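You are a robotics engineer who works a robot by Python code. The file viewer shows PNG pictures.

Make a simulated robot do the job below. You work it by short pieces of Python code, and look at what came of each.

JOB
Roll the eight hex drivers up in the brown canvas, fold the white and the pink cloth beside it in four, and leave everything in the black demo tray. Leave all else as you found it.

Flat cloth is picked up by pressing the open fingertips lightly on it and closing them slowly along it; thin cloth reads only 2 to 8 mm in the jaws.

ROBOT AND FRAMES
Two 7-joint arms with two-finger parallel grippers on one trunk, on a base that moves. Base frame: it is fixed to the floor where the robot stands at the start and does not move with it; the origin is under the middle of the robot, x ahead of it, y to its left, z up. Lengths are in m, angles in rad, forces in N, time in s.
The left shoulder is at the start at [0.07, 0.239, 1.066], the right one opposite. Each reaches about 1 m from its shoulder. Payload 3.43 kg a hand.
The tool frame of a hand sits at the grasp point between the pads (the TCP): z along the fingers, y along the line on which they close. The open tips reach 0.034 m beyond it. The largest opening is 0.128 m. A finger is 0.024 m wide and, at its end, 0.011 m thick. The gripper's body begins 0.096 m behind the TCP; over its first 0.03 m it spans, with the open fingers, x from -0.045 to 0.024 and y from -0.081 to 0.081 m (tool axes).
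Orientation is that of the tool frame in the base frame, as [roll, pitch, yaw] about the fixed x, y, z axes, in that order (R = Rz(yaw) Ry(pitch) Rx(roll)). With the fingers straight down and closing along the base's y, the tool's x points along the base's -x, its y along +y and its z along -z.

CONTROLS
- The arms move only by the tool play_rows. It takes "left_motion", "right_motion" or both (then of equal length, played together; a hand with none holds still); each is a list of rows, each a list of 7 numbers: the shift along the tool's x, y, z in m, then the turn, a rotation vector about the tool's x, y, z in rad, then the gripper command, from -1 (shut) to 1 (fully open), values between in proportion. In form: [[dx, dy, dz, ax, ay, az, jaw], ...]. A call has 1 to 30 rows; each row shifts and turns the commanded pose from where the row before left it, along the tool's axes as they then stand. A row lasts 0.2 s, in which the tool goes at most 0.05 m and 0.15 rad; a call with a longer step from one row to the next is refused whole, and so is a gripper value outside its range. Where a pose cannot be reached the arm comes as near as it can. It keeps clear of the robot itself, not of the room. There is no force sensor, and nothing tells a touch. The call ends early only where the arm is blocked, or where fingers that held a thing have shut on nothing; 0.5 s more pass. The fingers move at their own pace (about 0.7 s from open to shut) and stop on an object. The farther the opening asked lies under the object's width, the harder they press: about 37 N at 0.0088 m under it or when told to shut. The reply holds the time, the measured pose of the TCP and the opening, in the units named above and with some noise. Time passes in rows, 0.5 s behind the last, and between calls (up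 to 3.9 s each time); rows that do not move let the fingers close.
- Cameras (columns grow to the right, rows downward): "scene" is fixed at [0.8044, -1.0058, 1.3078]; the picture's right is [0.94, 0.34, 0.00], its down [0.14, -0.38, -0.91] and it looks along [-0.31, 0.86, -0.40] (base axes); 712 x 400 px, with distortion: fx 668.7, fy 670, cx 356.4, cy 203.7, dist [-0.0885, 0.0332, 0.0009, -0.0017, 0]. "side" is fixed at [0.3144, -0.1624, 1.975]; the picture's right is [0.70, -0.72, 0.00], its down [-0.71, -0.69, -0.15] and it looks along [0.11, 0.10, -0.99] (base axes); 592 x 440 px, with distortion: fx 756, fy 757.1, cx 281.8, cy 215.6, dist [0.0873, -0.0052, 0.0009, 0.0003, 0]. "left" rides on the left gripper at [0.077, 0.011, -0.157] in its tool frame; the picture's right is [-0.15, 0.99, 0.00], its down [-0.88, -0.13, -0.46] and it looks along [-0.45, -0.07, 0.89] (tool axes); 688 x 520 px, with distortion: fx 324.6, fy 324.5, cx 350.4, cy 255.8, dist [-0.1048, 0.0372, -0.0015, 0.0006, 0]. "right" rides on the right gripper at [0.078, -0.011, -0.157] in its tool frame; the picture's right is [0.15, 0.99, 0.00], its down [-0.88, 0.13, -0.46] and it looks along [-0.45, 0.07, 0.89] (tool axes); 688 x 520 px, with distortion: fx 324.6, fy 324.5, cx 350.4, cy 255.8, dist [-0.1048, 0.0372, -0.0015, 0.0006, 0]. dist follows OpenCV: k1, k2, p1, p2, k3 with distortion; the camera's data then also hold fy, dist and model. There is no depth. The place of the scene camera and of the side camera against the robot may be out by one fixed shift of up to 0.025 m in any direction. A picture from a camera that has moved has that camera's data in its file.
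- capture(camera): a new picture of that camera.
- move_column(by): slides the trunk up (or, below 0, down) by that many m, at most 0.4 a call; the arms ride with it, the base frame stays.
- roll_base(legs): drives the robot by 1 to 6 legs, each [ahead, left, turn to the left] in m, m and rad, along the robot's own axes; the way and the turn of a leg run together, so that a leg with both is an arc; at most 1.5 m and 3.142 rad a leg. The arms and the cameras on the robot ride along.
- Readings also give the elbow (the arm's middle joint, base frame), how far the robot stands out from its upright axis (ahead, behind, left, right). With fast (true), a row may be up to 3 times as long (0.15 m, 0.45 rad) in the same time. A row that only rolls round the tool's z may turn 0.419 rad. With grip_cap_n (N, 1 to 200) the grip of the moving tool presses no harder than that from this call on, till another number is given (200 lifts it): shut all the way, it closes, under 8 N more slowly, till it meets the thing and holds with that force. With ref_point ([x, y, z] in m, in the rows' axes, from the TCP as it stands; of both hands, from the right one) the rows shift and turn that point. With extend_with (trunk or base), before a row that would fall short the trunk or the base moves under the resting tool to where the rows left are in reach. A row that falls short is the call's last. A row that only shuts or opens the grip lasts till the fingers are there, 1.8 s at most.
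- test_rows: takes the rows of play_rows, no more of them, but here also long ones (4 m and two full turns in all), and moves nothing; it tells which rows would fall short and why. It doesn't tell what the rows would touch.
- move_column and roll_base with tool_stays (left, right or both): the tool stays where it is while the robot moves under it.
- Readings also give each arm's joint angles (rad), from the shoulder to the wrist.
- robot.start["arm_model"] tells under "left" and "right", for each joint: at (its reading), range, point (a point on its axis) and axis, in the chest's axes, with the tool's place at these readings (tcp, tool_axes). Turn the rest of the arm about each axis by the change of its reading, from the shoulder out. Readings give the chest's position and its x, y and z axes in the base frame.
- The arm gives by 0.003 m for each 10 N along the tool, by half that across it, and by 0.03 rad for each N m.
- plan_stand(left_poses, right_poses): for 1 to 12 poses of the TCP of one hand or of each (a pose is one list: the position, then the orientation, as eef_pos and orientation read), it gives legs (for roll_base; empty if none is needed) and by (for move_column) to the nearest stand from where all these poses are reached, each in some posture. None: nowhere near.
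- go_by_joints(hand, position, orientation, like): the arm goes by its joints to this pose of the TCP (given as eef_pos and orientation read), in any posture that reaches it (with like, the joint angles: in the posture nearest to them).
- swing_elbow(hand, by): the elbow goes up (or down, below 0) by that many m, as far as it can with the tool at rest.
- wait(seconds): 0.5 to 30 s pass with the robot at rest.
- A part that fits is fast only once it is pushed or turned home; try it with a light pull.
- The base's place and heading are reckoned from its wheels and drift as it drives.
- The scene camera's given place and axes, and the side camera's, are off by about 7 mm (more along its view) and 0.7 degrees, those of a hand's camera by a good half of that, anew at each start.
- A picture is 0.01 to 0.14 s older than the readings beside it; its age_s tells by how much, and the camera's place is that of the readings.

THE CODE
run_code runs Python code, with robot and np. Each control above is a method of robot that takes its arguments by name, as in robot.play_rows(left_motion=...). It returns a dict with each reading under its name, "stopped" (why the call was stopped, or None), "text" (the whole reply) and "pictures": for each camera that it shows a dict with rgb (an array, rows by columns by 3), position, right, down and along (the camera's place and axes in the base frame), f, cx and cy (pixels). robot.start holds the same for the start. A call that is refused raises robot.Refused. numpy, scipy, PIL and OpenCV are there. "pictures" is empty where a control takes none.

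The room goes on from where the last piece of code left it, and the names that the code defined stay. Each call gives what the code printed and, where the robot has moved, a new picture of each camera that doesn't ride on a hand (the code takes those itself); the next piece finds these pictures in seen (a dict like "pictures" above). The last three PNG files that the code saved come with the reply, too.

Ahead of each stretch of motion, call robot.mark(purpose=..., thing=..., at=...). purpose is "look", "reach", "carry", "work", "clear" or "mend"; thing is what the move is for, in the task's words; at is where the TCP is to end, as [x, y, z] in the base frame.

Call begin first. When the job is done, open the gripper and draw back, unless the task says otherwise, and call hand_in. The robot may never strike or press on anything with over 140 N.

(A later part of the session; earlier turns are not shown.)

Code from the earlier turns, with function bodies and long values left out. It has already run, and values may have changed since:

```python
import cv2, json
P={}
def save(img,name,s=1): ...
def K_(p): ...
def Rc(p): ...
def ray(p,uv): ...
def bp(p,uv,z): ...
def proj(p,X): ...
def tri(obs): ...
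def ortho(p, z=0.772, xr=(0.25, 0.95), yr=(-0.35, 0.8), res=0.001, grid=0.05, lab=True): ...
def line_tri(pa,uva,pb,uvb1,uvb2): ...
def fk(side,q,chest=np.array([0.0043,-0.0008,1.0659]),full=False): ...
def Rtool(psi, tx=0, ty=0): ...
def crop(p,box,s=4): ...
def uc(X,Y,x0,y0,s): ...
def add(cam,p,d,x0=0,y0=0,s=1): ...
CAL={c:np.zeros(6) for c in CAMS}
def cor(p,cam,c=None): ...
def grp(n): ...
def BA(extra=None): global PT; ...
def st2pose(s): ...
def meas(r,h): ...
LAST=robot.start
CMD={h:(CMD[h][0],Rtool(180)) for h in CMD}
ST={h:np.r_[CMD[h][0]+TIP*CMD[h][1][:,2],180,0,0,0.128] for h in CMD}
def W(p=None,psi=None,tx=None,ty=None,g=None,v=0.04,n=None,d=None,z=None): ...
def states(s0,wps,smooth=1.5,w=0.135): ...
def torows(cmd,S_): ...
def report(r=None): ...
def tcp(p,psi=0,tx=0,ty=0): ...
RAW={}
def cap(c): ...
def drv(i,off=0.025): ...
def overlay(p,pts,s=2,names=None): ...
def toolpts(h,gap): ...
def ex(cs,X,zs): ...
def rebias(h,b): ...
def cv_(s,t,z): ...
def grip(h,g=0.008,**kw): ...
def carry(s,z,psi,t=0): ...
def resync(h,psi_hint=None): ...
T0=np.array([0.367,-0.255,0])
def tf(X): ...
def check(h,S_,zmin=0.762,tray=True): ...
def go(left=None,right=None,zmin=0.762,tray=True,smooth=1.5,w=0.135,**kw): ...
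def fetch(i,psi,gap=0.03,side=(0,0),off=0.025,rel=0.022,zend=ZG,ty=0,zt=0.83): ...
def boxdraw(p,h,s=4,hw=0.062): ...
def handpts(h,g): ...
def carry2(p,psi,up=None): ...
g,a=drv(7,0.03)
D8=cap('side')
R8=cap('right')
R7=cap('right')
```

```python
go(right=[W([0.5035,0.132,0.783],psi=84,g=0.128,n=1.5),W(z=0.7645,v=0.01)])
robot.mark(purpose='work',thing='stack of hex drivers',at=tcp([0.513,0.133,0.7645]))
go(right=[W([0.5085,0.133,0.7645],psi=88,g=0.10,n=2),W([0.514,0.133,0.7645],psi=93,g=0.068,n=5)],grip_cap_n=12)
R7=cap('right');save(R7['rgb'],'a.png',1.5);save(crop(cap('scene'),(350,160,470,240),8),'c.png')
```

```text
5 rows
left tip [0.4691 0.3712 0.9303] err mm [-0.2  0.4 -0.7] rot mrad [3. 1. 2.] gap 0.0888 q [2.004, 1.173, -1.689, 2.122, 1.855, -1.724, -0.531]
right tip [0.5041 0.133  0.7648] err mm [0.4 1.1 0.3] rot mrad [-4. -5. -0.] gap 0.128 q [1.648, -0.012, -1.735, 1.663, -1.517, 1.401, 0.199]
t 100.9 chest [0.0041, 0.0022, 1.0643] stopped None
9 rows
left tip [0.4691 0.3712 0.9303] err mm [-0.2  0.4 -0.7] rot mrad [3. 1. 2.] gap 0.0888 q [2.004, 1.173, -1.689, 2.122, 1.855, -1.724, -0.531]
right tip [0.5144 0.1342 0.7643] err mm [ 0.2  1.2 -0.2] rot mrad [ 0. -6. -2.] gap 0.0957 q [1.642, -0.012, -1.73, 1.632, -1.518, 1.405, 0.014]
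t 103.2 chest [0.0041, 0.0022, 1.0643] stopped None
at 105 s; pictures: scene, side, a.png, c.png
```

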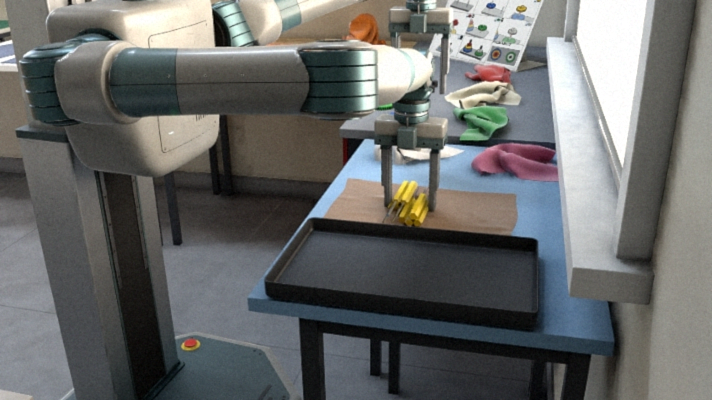

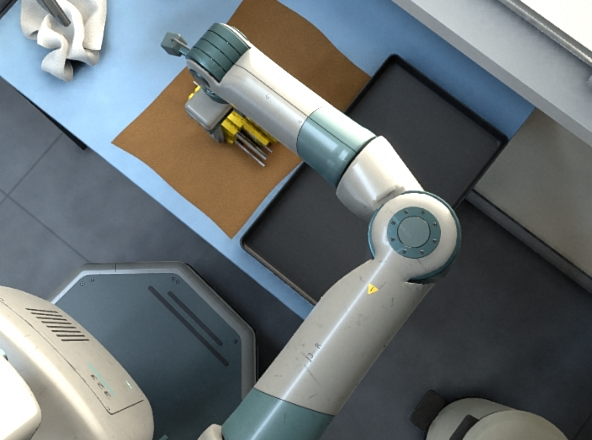

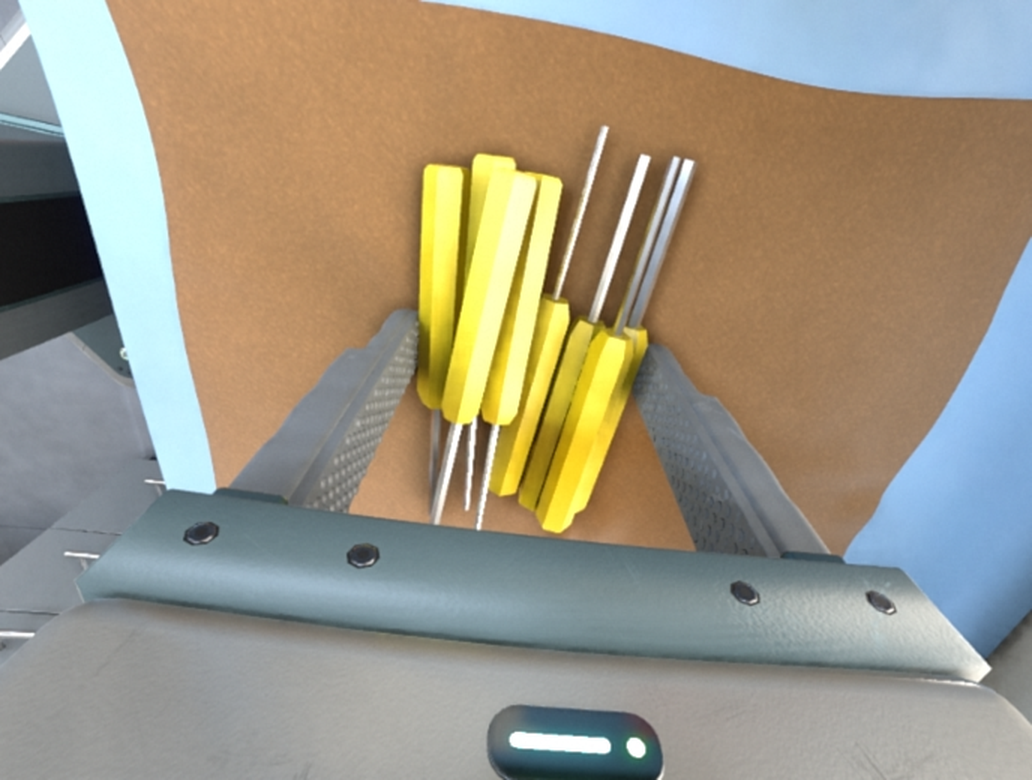

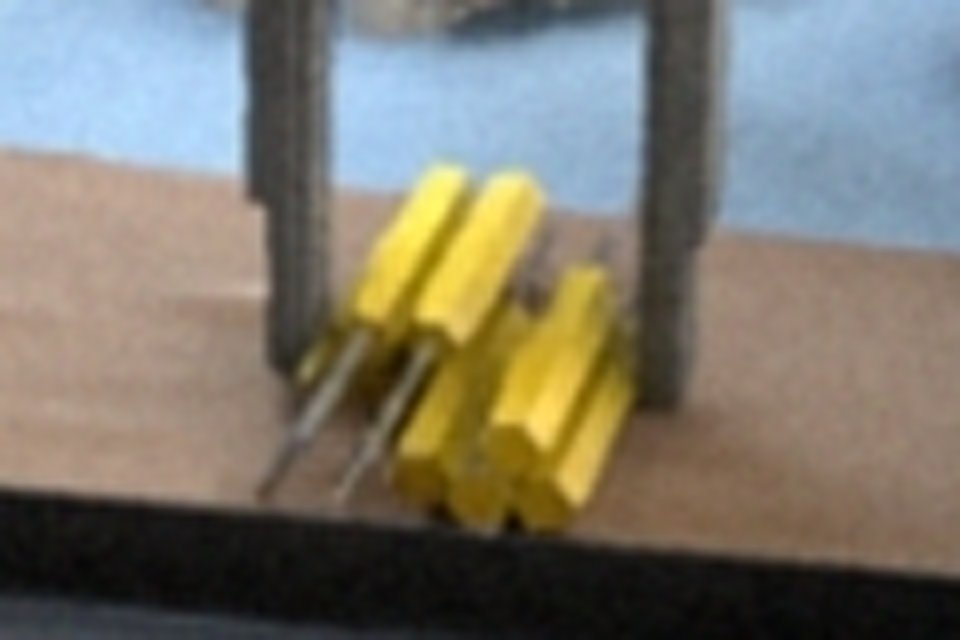

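```python
def now():
    global LAST
    r=robot.capture(camera='right')
    if 'right_finger_gap' in r: LAST=r
    else: print(r.keys())
    report()
now()
R7=cap('right');save(R7['rgb'],'a.png',1.5);save(crop(cap('scene'),(350,160,470,240),8),'c.png')
```

```text
dict_keys(['stopped', 'text', 'taken', 'pictures'])
left tip [0.4691 0.3712 0.9303] err mm [-0.2  0.4 -0.7] rot mrad [3. 1. 2.] gap 0.0888 q [2.004, 1.173, -1.689, 2.122, 1.855, -1.724, -0.531]
right tip [0.5144 0.1342 0.7643] err mm [ 0.2  1.2 -0.2] rot mrad [ 0. -6. -2.] gap 0.0957 q [1.642, -0.012, -1.73, 1.632, -1.518, 1.405, 0.014]
t 103.2 chest [0.0041, 0.0022, 1.0643] stopped None
at 108 s; pictures: a.png, c.png
```

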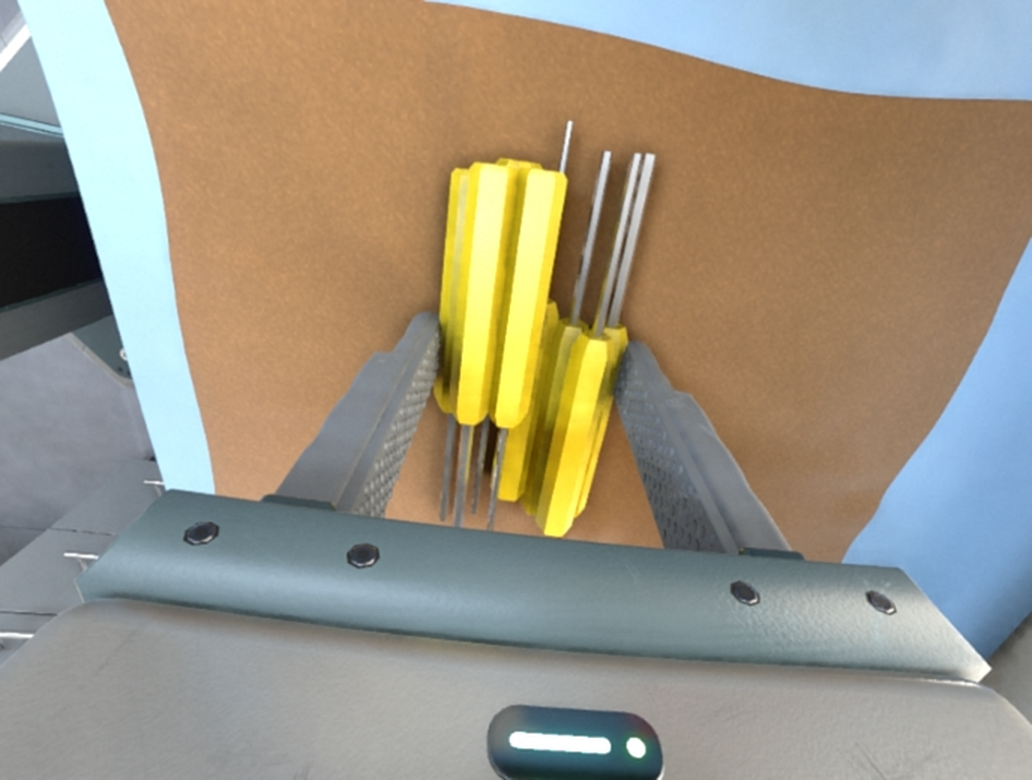

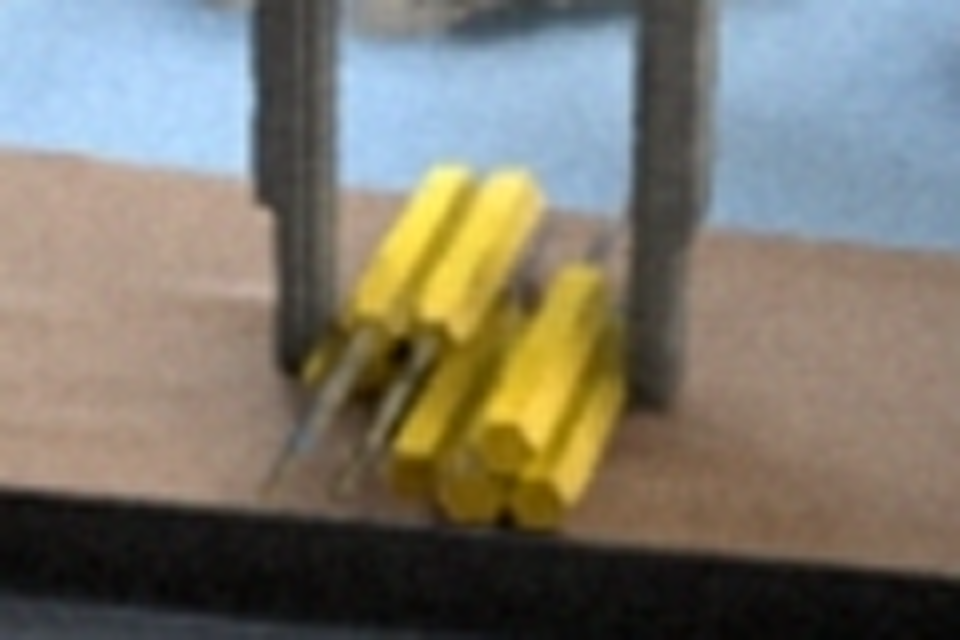

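```python
wr=[W(z=0.81,v=0.025),W([0.385,0.036,0.81],psi=92.5,g=0.026),W(z=0.782,v=0.02)]
wl=[W(n=3),W([0.372,0.212,0.82],psi=100,g=0.026),W(z=0.782,v=0.02)]
robot.mark(purpose='clear',thing='stack of hex drivers',at=tcp([0.514,0.133,0.81]))
go(right=[W(g=0.095,n=2)],smooth=0,grip_cap_n=200,quiet=True)
go(left=wl,right=wr,test=True)
```

```text
12 rows: left hand would fall short: row 10 (row 10: joint 4 at its end (1 is at the shoulder); short by 0.024 m and 0.0 rad; the last pose is in reach with the trunk moved by -0.1 m; with extend_with the robot looks for a place from which the rows are in reach)
at 110 s; pictures: scene, side
```

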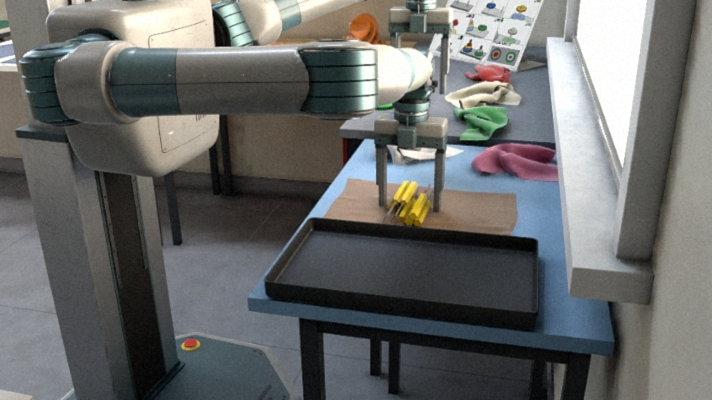

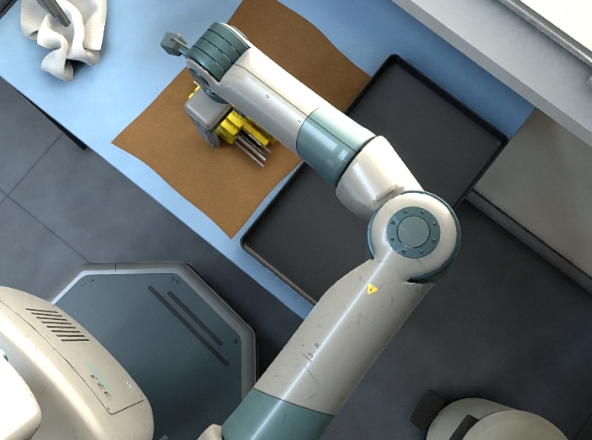

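```python
go(right=[W(z=0.82,v=0.025)])
Rb=cap('right');Lb=cap('left');Rbr=RAW['right'];Lbr=RAW['left']
print(robot.plan_stand(left_poses=[tcp([0.372,0.212,0.76])+[np.pi,0,np.radians(95)]],right_poses=[tcp([0.385,0.036,0.76])+[np.pi,0,np.radians(-85)]])['text'])
robot.mark(purpose='reach',thing='near edge of the canvas',at=tcp([0.385,0.036,0.76]))
r=robot.roll_base(legs=[[-0.08,0.15,0.0]],tool_stays='both'); LAST=r; print(r['text']); report()
Ra=cap('right');La=cap('left');Rar=RAW['right'];Lar=RAW['left']
save(np.hstack([Rb['rgb'],Ra['rgb']]),'a.png');save(np.hstack([Lb['rgb'],La['rgb']]),'b.png')
```

```text
4 rows
left tip [0.4691 0.3712 0.9303] err mm [-0.2  0.4 -0.7] rot mrad [3. 1. 2.] gap 0.0888 q [2.004, 1.173, -1.689, 2.122, 1.855, -1.724, -0.531]
right tip [0.5138 0.1337 0.8198] err mm [-0.3  0.7 -0.2] rot mrad [ 0. -2. -2.] gap 0.095 q [1.712, -0.003, -1.665, 1.634, -1.442, 1.466, 0.003]
t 111.0 chest [0.0041, 0.0022, 1.0643] stopped None
legs: []
by: -0.1
time: 115.0
left_eef_pos: [0.4703, 0.3693, 0.9644]
left_orientation: [-3.142, -0.003, 1.654]
left_finger_gap: 0.0888
left_joint angles: [1.929, 0.768, -1.67, 1.934, 1.859, -1.623, -0.332]
left_elbow: [0.301, 0.662, 1.177]
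right_eef_pos: [0.5161, 0.1328, 0.8538]
right_orientation: [3.14, 0.0, 1.625]
right_finger_gap: 0.095
right_joint angles: [1.71, 0.305, -1.689, 1.674, -1.452, 1.478, -0.267]
right_elbow: [0.408, -0.189, 1.119]
trunk travel left (down, up): [-0.545, 0.395]
robot x, y, heading: [-0.078, 0.144, 0.005]
stands out: [0.66, 0.3, 0.59, 0.4]
chest position: [-0.0732, 0.1475, 1.0641]
chest axes: [[1.0, 0.0034, -0.0045], [-0.0034, 1.0, -0.0007], [0.0045, 0.0007, 1.0]]
left tip [0.4703 0.3694 0.9304] err mm [ 1.  -1.4 -0.6] rot mrad [ 3. -0.  5.] gap 0.0888 q [1.929, 0.768, -1.67, 1.934, 1.859, -1.623, -0.332]
right tip [0.5162 0.1328 0.8198] err mm [ 2.1 -0.2 -0.2] rot mrad [ 0. -2.  2.] gap 0.095 q [1.71, 0.305, -1.689, 1.674, -1.452, 1.478, -0.267]
t 115.0 chest [-0.0732, 0.1475, 1.0641] stopped None
at 115 s; pictures: scene, side, a.png, b.png
```

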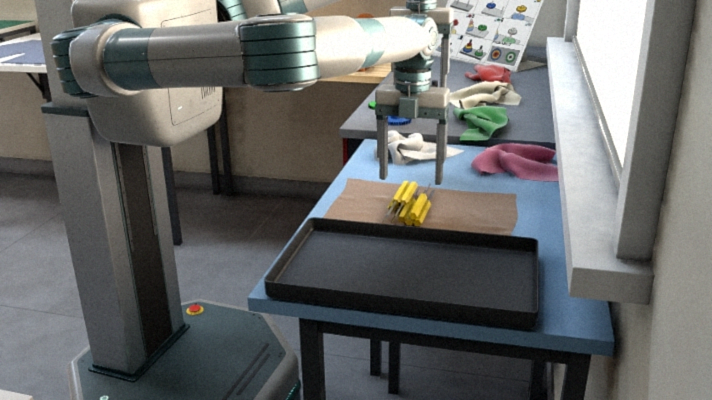

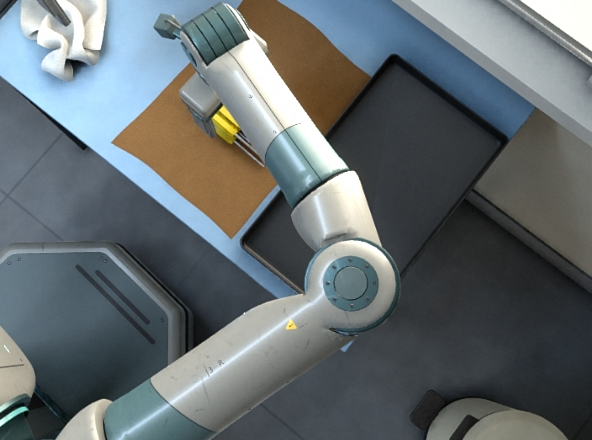

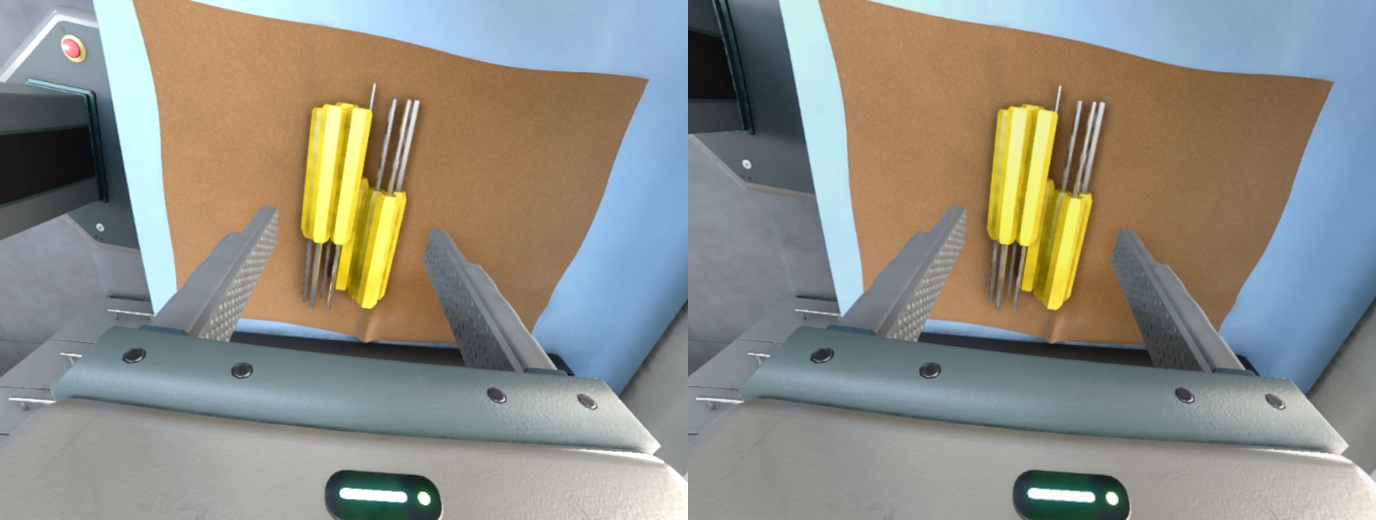

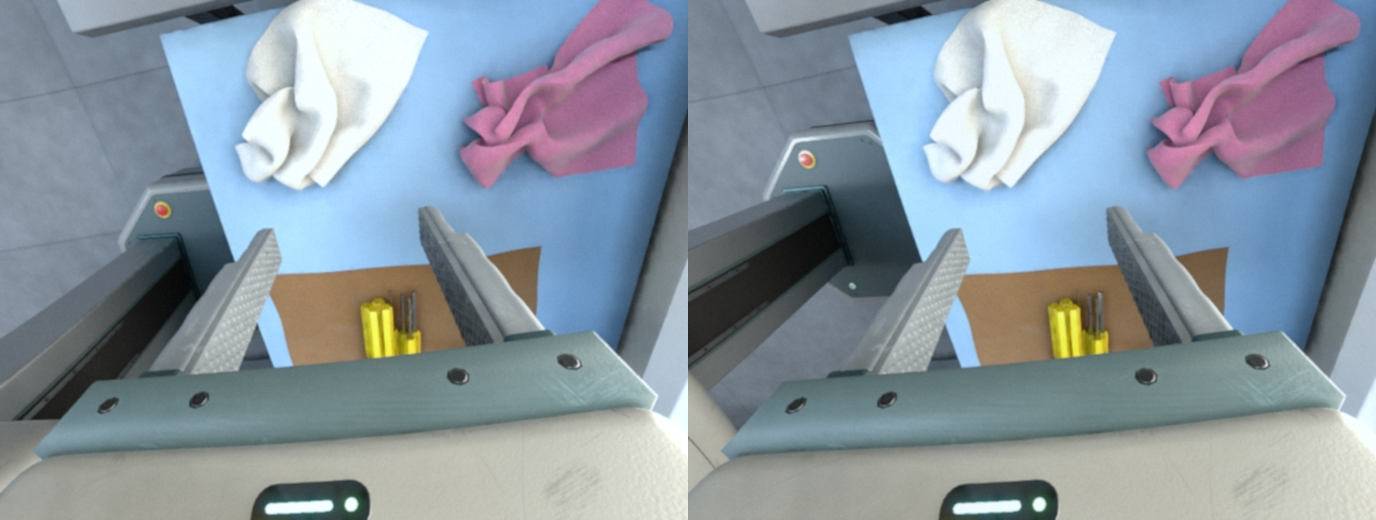

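```python
def shift(pa,pb,c,z,half=0.03):
    a=ortho(pa,z=z,xr=(c[0]-half,c[0]+half),yr=(c[1]-half,c[1]+half),res=0.0003,grid=0).astype(np.float32)
    b=ortho(pb,z=z,xr=(c[0]-half-0.009,c[0]+half+0.009),yr=(c[1]-half-0.009,c[1]+half+0.009),res=0.0003,grid=0).astype(np.float32)
    m=cv2.matchTemplate(b,a,cv2.TM_CCOEFF_NORMED); _,mx,_,l=cv2.minMaxLoc(m)
    return np.array([-(l[1]-30)*0.3,-(l[0]-30)*0.3,mx])
print(shift(Rb,Ra,(0.51,0.2),0.775),shift(Rb,Ra,(0.695,0.265),0.76,0.015),shift(Lb,La,(0.295,0.515),0.758,0.015),shift(Lb,La,(0.55,0.5),0.76,0.02),shift(Lb,La,(0.62,0.4),0.77))
resync('left');resync('right')
save(ortho(Ra,z=0.7605,xr=(0.32,0.76),yr=(-0.02,0.30),res=0.0005,grid=0.02),'a.png')
```

```text
[ 0.6    -2.4     0.9877] [ 0.6    -2.1     0.9985] [ 0.9    -2.7     0.9967] [ 0.9    -2.1     0.9949] [ 0.9    -2.1     0.9917]
left [ 0.4703  0.3694  0.9304 94.7672  0.1732 -0.009   0.09  ]
right [ 0.5162  0.1328  0.8198 93.1056  0.0049 -0.0911  0.095 ]
at 115 s; pictures: a.png
```

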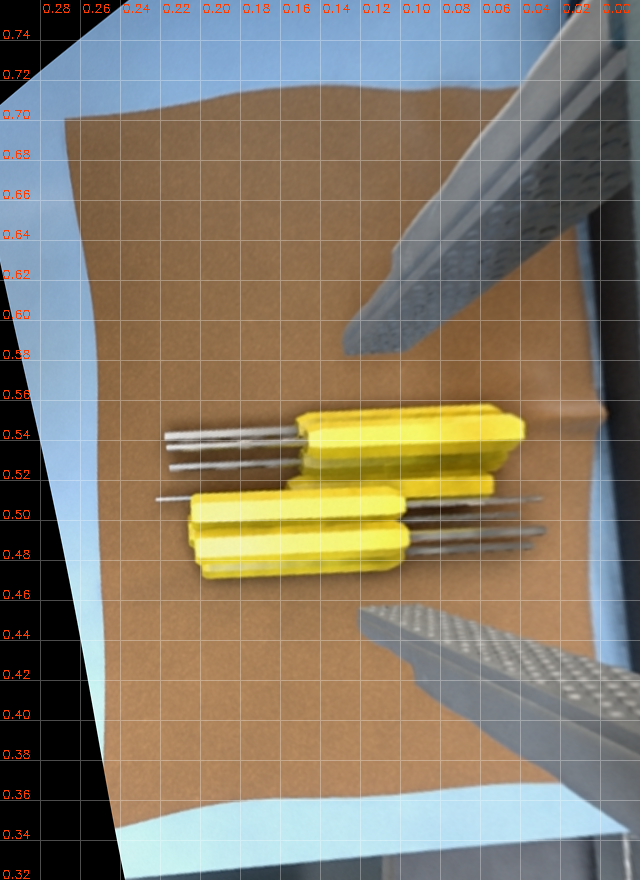

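```python
SH=np.array([0.0008,-0.0022,0])
for c in('scene','side'): CAL[c][:3]+=Rc(P[c])@SH
T0=T0+SH
wr=[W([0.389,0.036,0.80],psi=92,tx=0,ty=0,g=0.03),W(z=0.772,v=0.02)]
wl=[W([0.379,0.202,0.81],psi=97,tx=0,ty=0,g=0.03),W(z=0.772,v=0.02)]
go(left=wl,right=wr,test=True)
```

```text
10 rows: every row is in reach
at 115 s; pictures: scene, side
```

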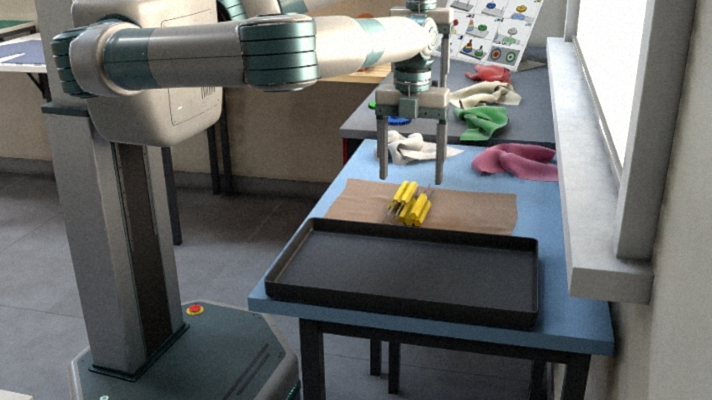

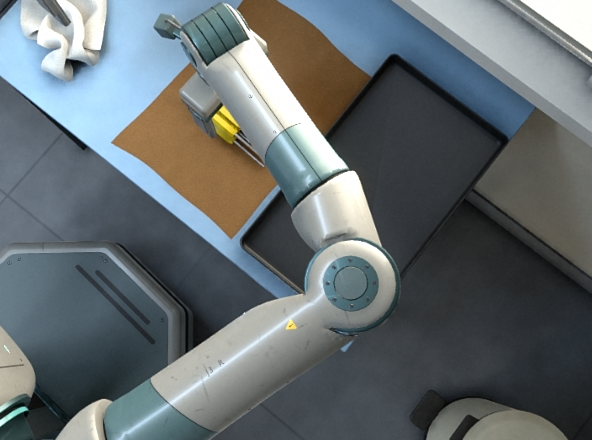

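```python
robot.mark(purpose='reach',thing='near edge of the canvas',at=tcp([0.389,0.036,0.758]))
go(left=wl+[W(z=0.758,v=0.007)],right=wr+[W(z=0.758,v=0.007)],zmin=0.757)
R7=cap('right');L7=cap('left');save(np.hstack([R7['rgb'],L7['rgb']]),'a.png',1.3)
```

```text
12 rows
left tip [0.3786 0.2016 0.7611] err mm [-0.3 -0.5  3.1] rot mrad [2. 4. 0.] gap 0.029 q [1.689, 0.414, -1.806, 2.152, 1.56, -1.356, 0.274]
right tip [0.3886 0.0355 0.7612] err mm [-0.5 -0.5  3.2] rot mrad [ 0. -2.  0.] gap 0.029 q [1.651, 0.576, -1.766, 2.199, -1.611, 1.408, 0.017]
t 117.6 chest [-0.0744, 0.1466, 1.0644] stopped None
at 118 s; pictures: scene, side, a.png
```

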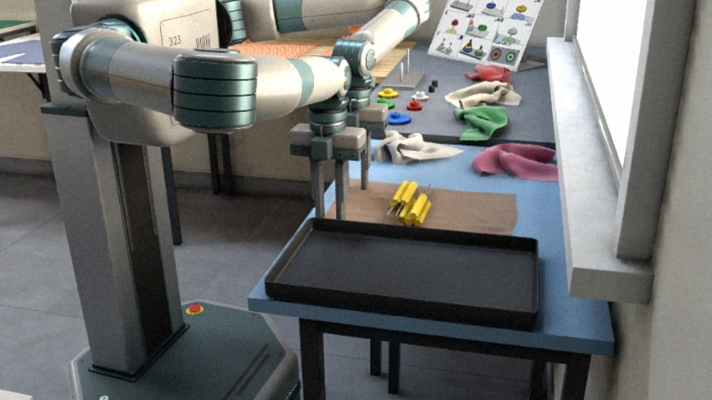

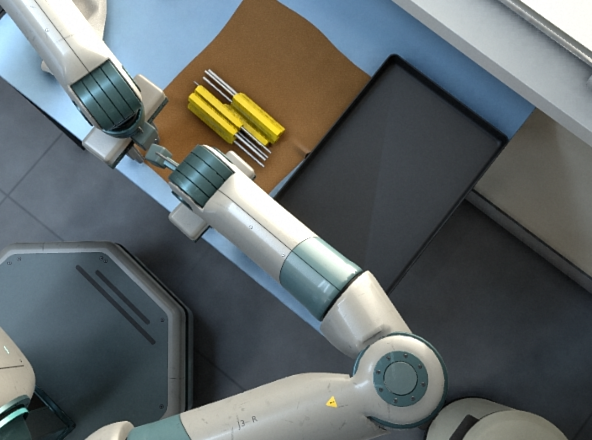

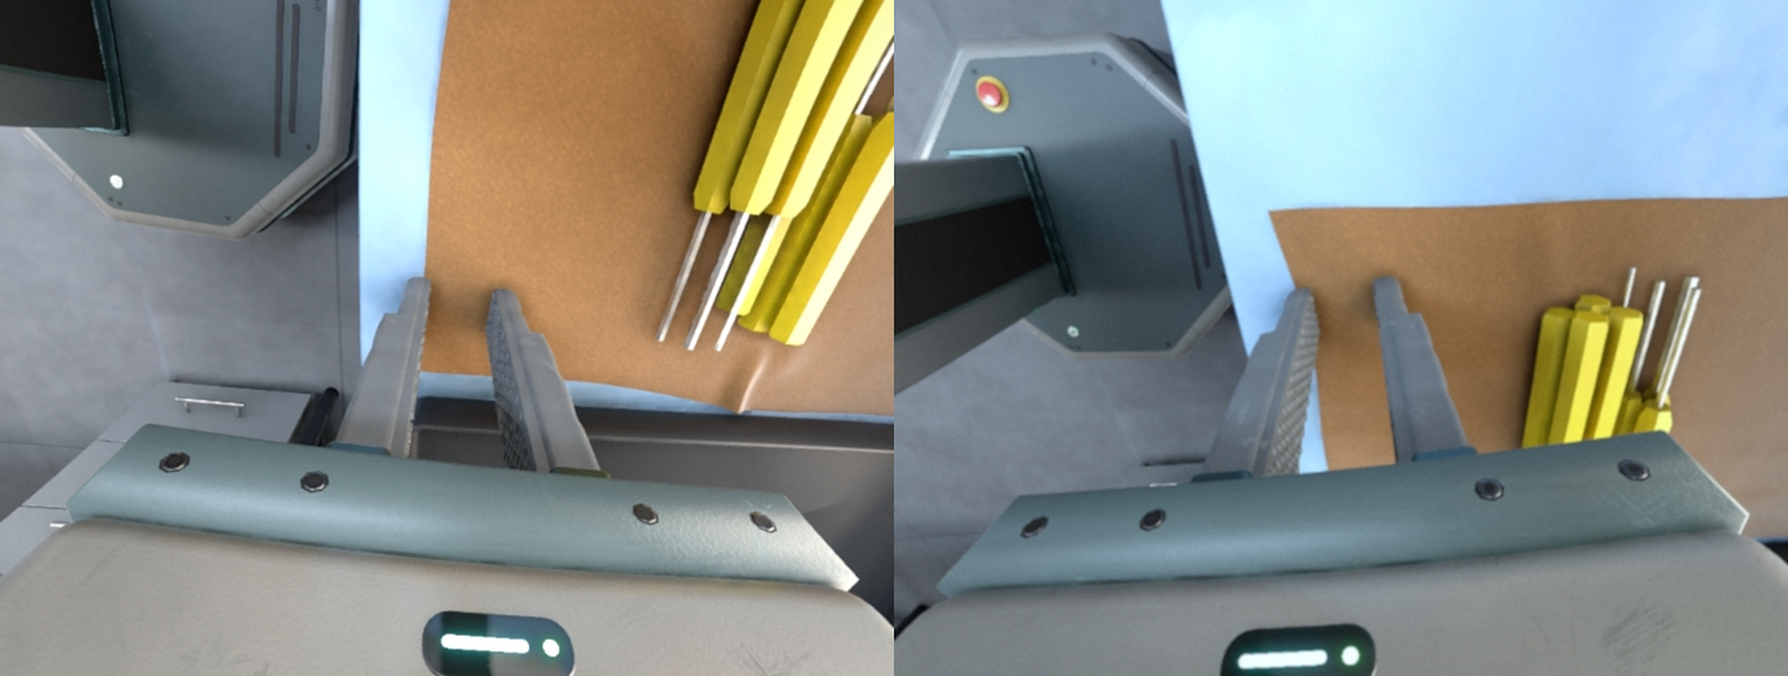

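```python
def pinch_states(h,dirv,g0,zp=0.759,steps=(0.026,0.021,0.0165,0.012,0.0,0.0)):
    s0=ST[h].copy(); out=[]
    for g_ in steps:
        s=s0.copy(); s[:3]+=np.array(dirv)*(g0-max(g_,0.003))/2; s[2]=zp; s[6]=g_; out.append(s)
    return np.array(out)
robot.mark(purpose='work',thing='flap of the canvas',at=tcp([0.402,0.036,0.78]))
def ydir(h):
    y=CMD[h][1][:,1].copy(); y[2]=0; return y/np.linalg.norm(y)
print(ydir('left'),ydir('right'))
go(left=pinch_states('left',ydir('left'),0.03),right=pinch_states('right',ydir('right'),0.03),zmin=0.757)
R7=cap('right');L7=cap('left');save(np.hstack([R7['rgb'],L7['rgb']]),'a.png',1.3)
```

```text
[0.9925 0.1219 0.    ] [0.9994 0.0349 0.    ]
6 rows
left tip [0.3911 0.2023 0.7611] err mm [-1.2 -1.4  2.1] rot mrad [2. 2. 2.] gap 0.0017 q [1.688, 0.417, -1.805, 2.117, 1.566, -1.358, 0.237]
right tip [0.4019 0.0363 0.7612] err mm [-0.6 -0.4  2.2] rot mrad [ 5. -1.  1.] gap 0.0023 q [1.648, 0.576, -1.761, 2.159, -1.606, 1.405, -0.023]
t 119.2 chest [-0.0747, 0.1465, 1.0642] stopped None
at 119 s; pictures: scene, side, a.png
```

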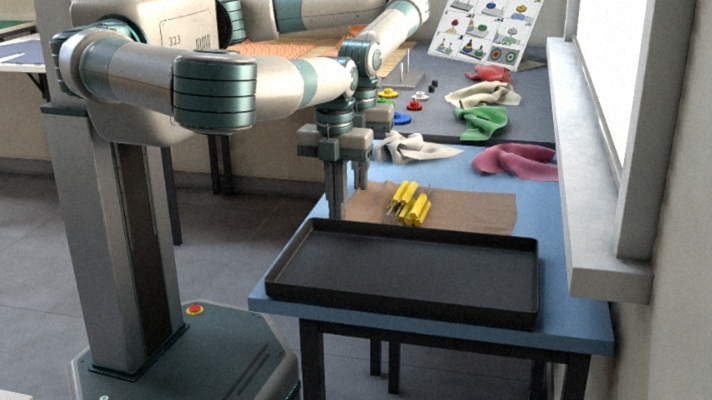

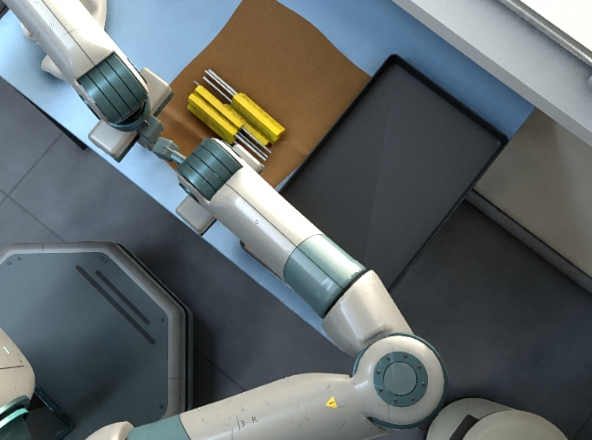

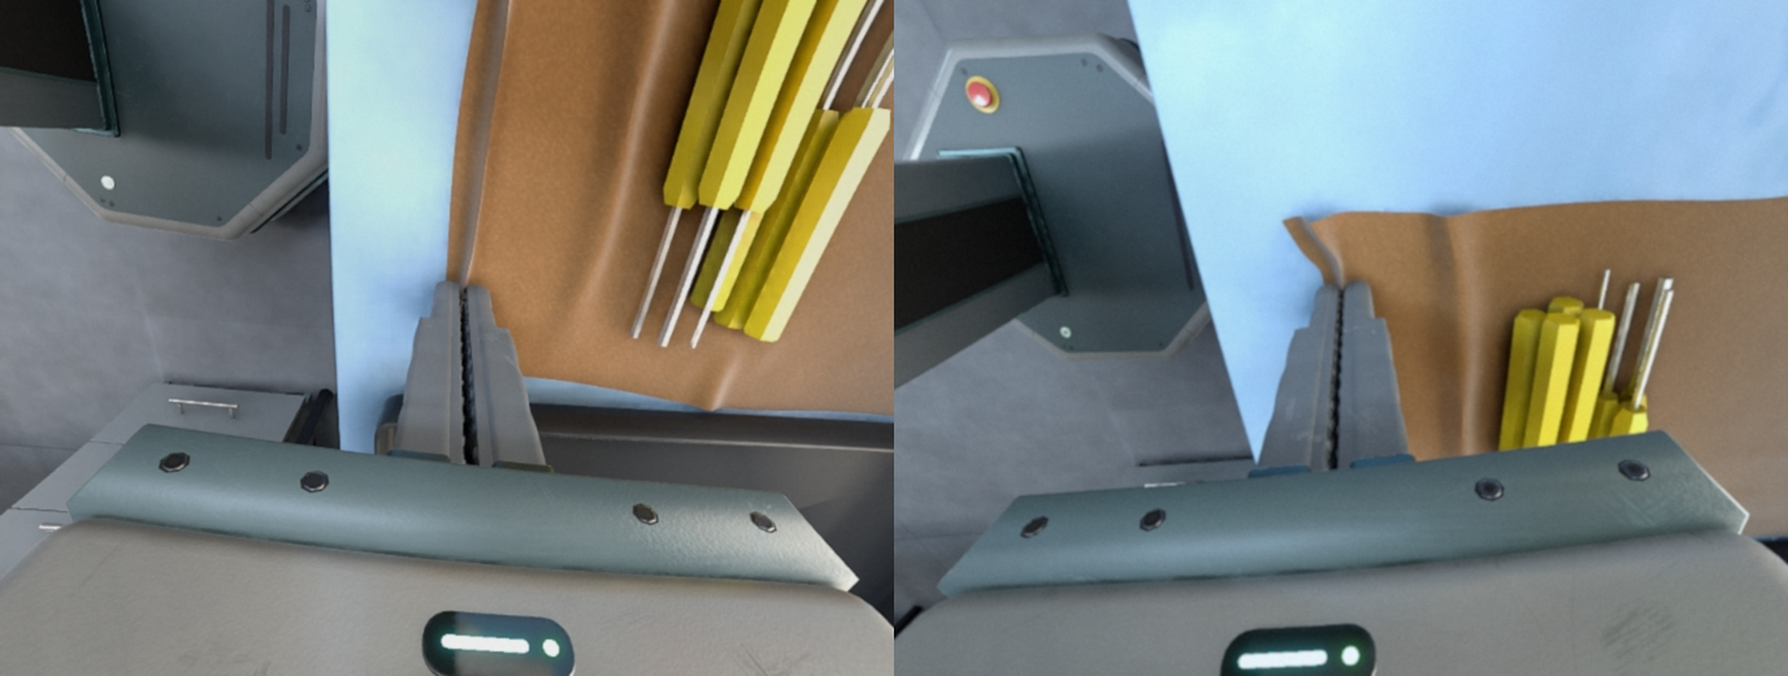

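```python
def arcwp(y,xh,psi,pts):
    return [W([xh+dx,y,z],psi=psi,ty=ty,v=0.022) for dx,z,ty in pts]
pts=[(-0.078,0.782,0),(-0.062,0.812,3),(-0.036,0.833,8),(-0.004,0.842,14),(0.026,0.833,22)]
robot.mark(purpose='work',thing='flap of the canvas',at=tcp([0.547,0.044,0.80]))
wl=arcwp(0.205,0.475,95,pts);wr=arcwp(0.038,0.484,93,pts)
go(left=wl,right=wr,zmin=0.757,test=True)
go(left=wl,right=wr,zmin=0.757)
R7=cap('right');L7=cap('left');save(np.hstack([R7['rgb'],L7['rgb']]),'a.png',1.3);save(crop(cap('scene'),(330,140,490,250),7),'c.png')
```

```text
10 rows: every row is in reach
10 rows
left tip [0.5013 0.2052 0.833 ] err mm [0.3 0.4 0.1] rot mrad [-4. -2.  3.] gap 0.0017 q [1.684, 0.307, -1.698, 1.393, 2.026, -1.676, -0.405]
right tip [0.5094 0.0377 0.833 ] err mm [-0.6 -0.3 -0. ] rot mrad [-1. -1. -3.] gap 0.002 q [1.672, 0.405, -1.679, 1.417, -1.147, 1.717, -0.595]
t 122.4 chest [-0.0726, 0.1466, 1.064] stopped None
at 122 s; pictures: scene, side, a.png, c.png
```

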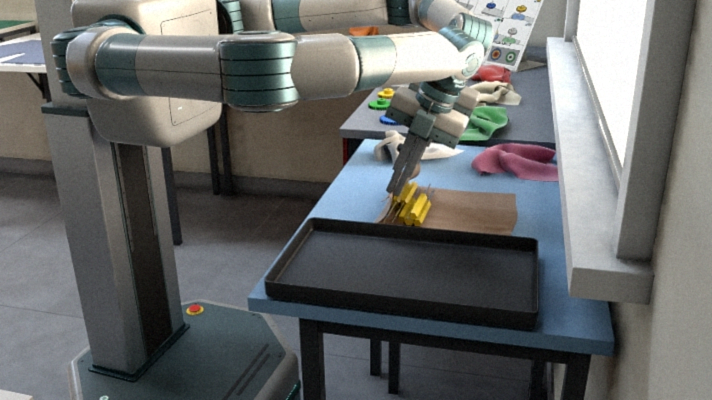

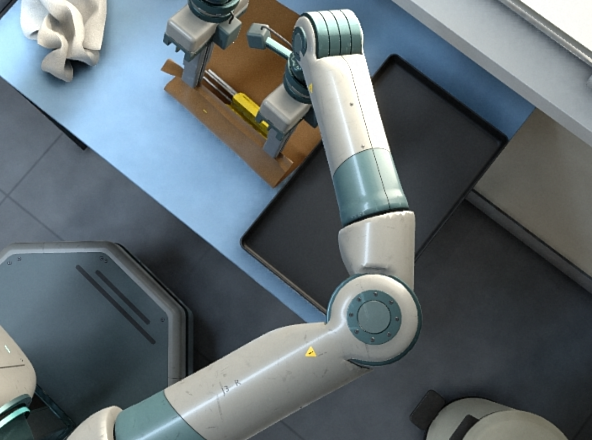

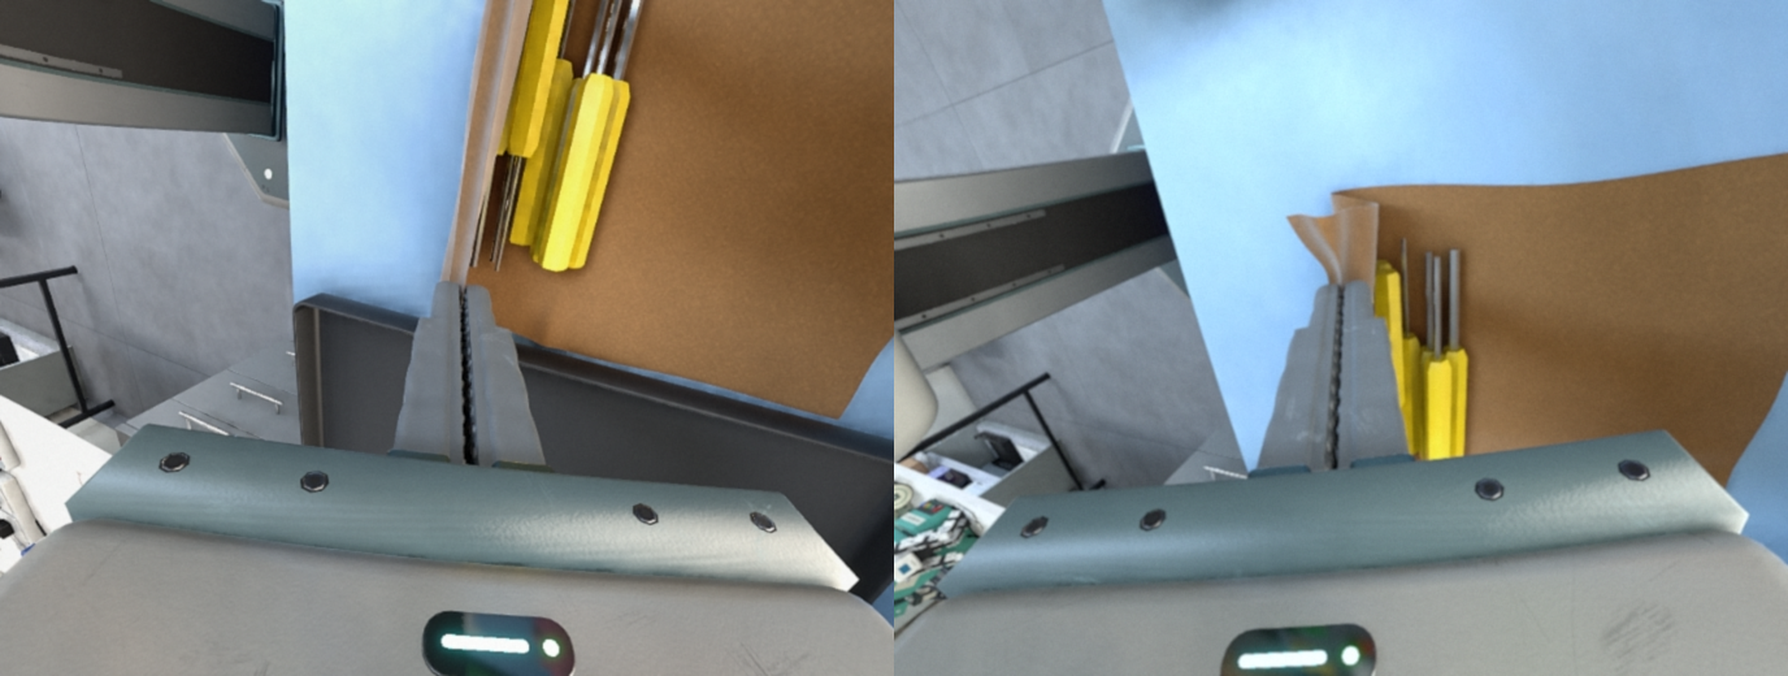

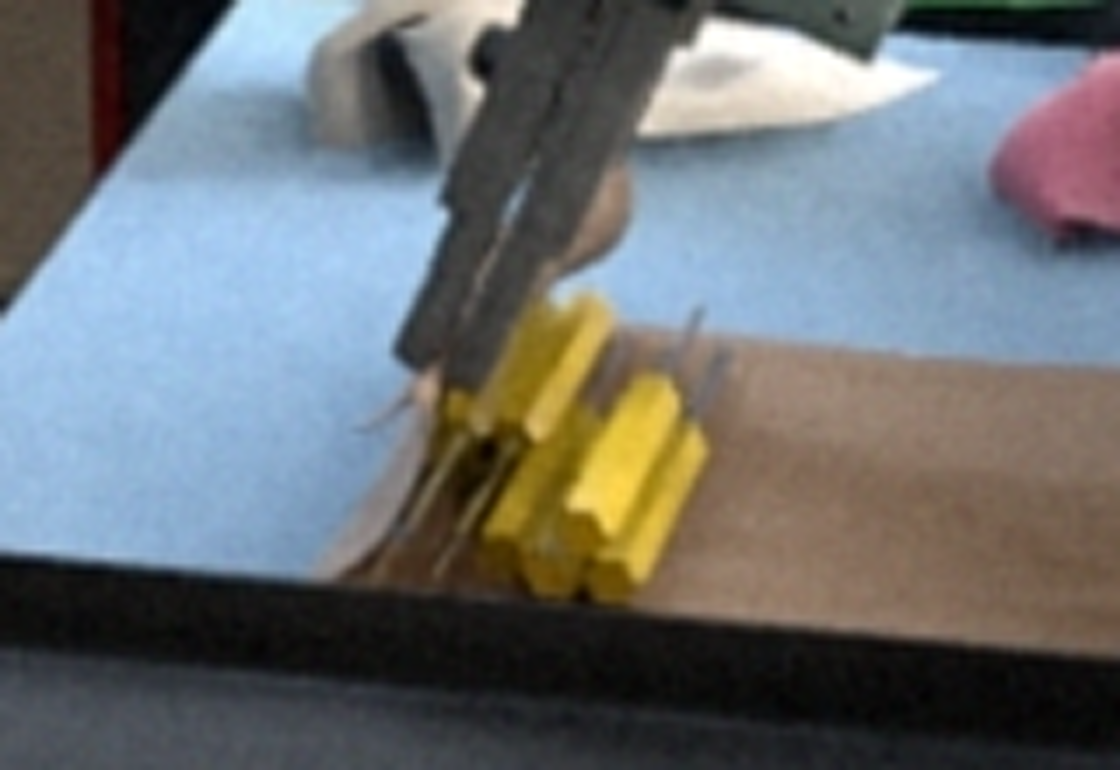

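```python
D7=cap('side');save(crop(D7,(150,40,310,200),7),'a.png');save(crop(L7,(260,120,460,360),5),'b.png');save(crop(R7,(300,0,520,290),4),'c.png')
```

```text
at 122 s; pictures: a.png, b.png, c.png
```

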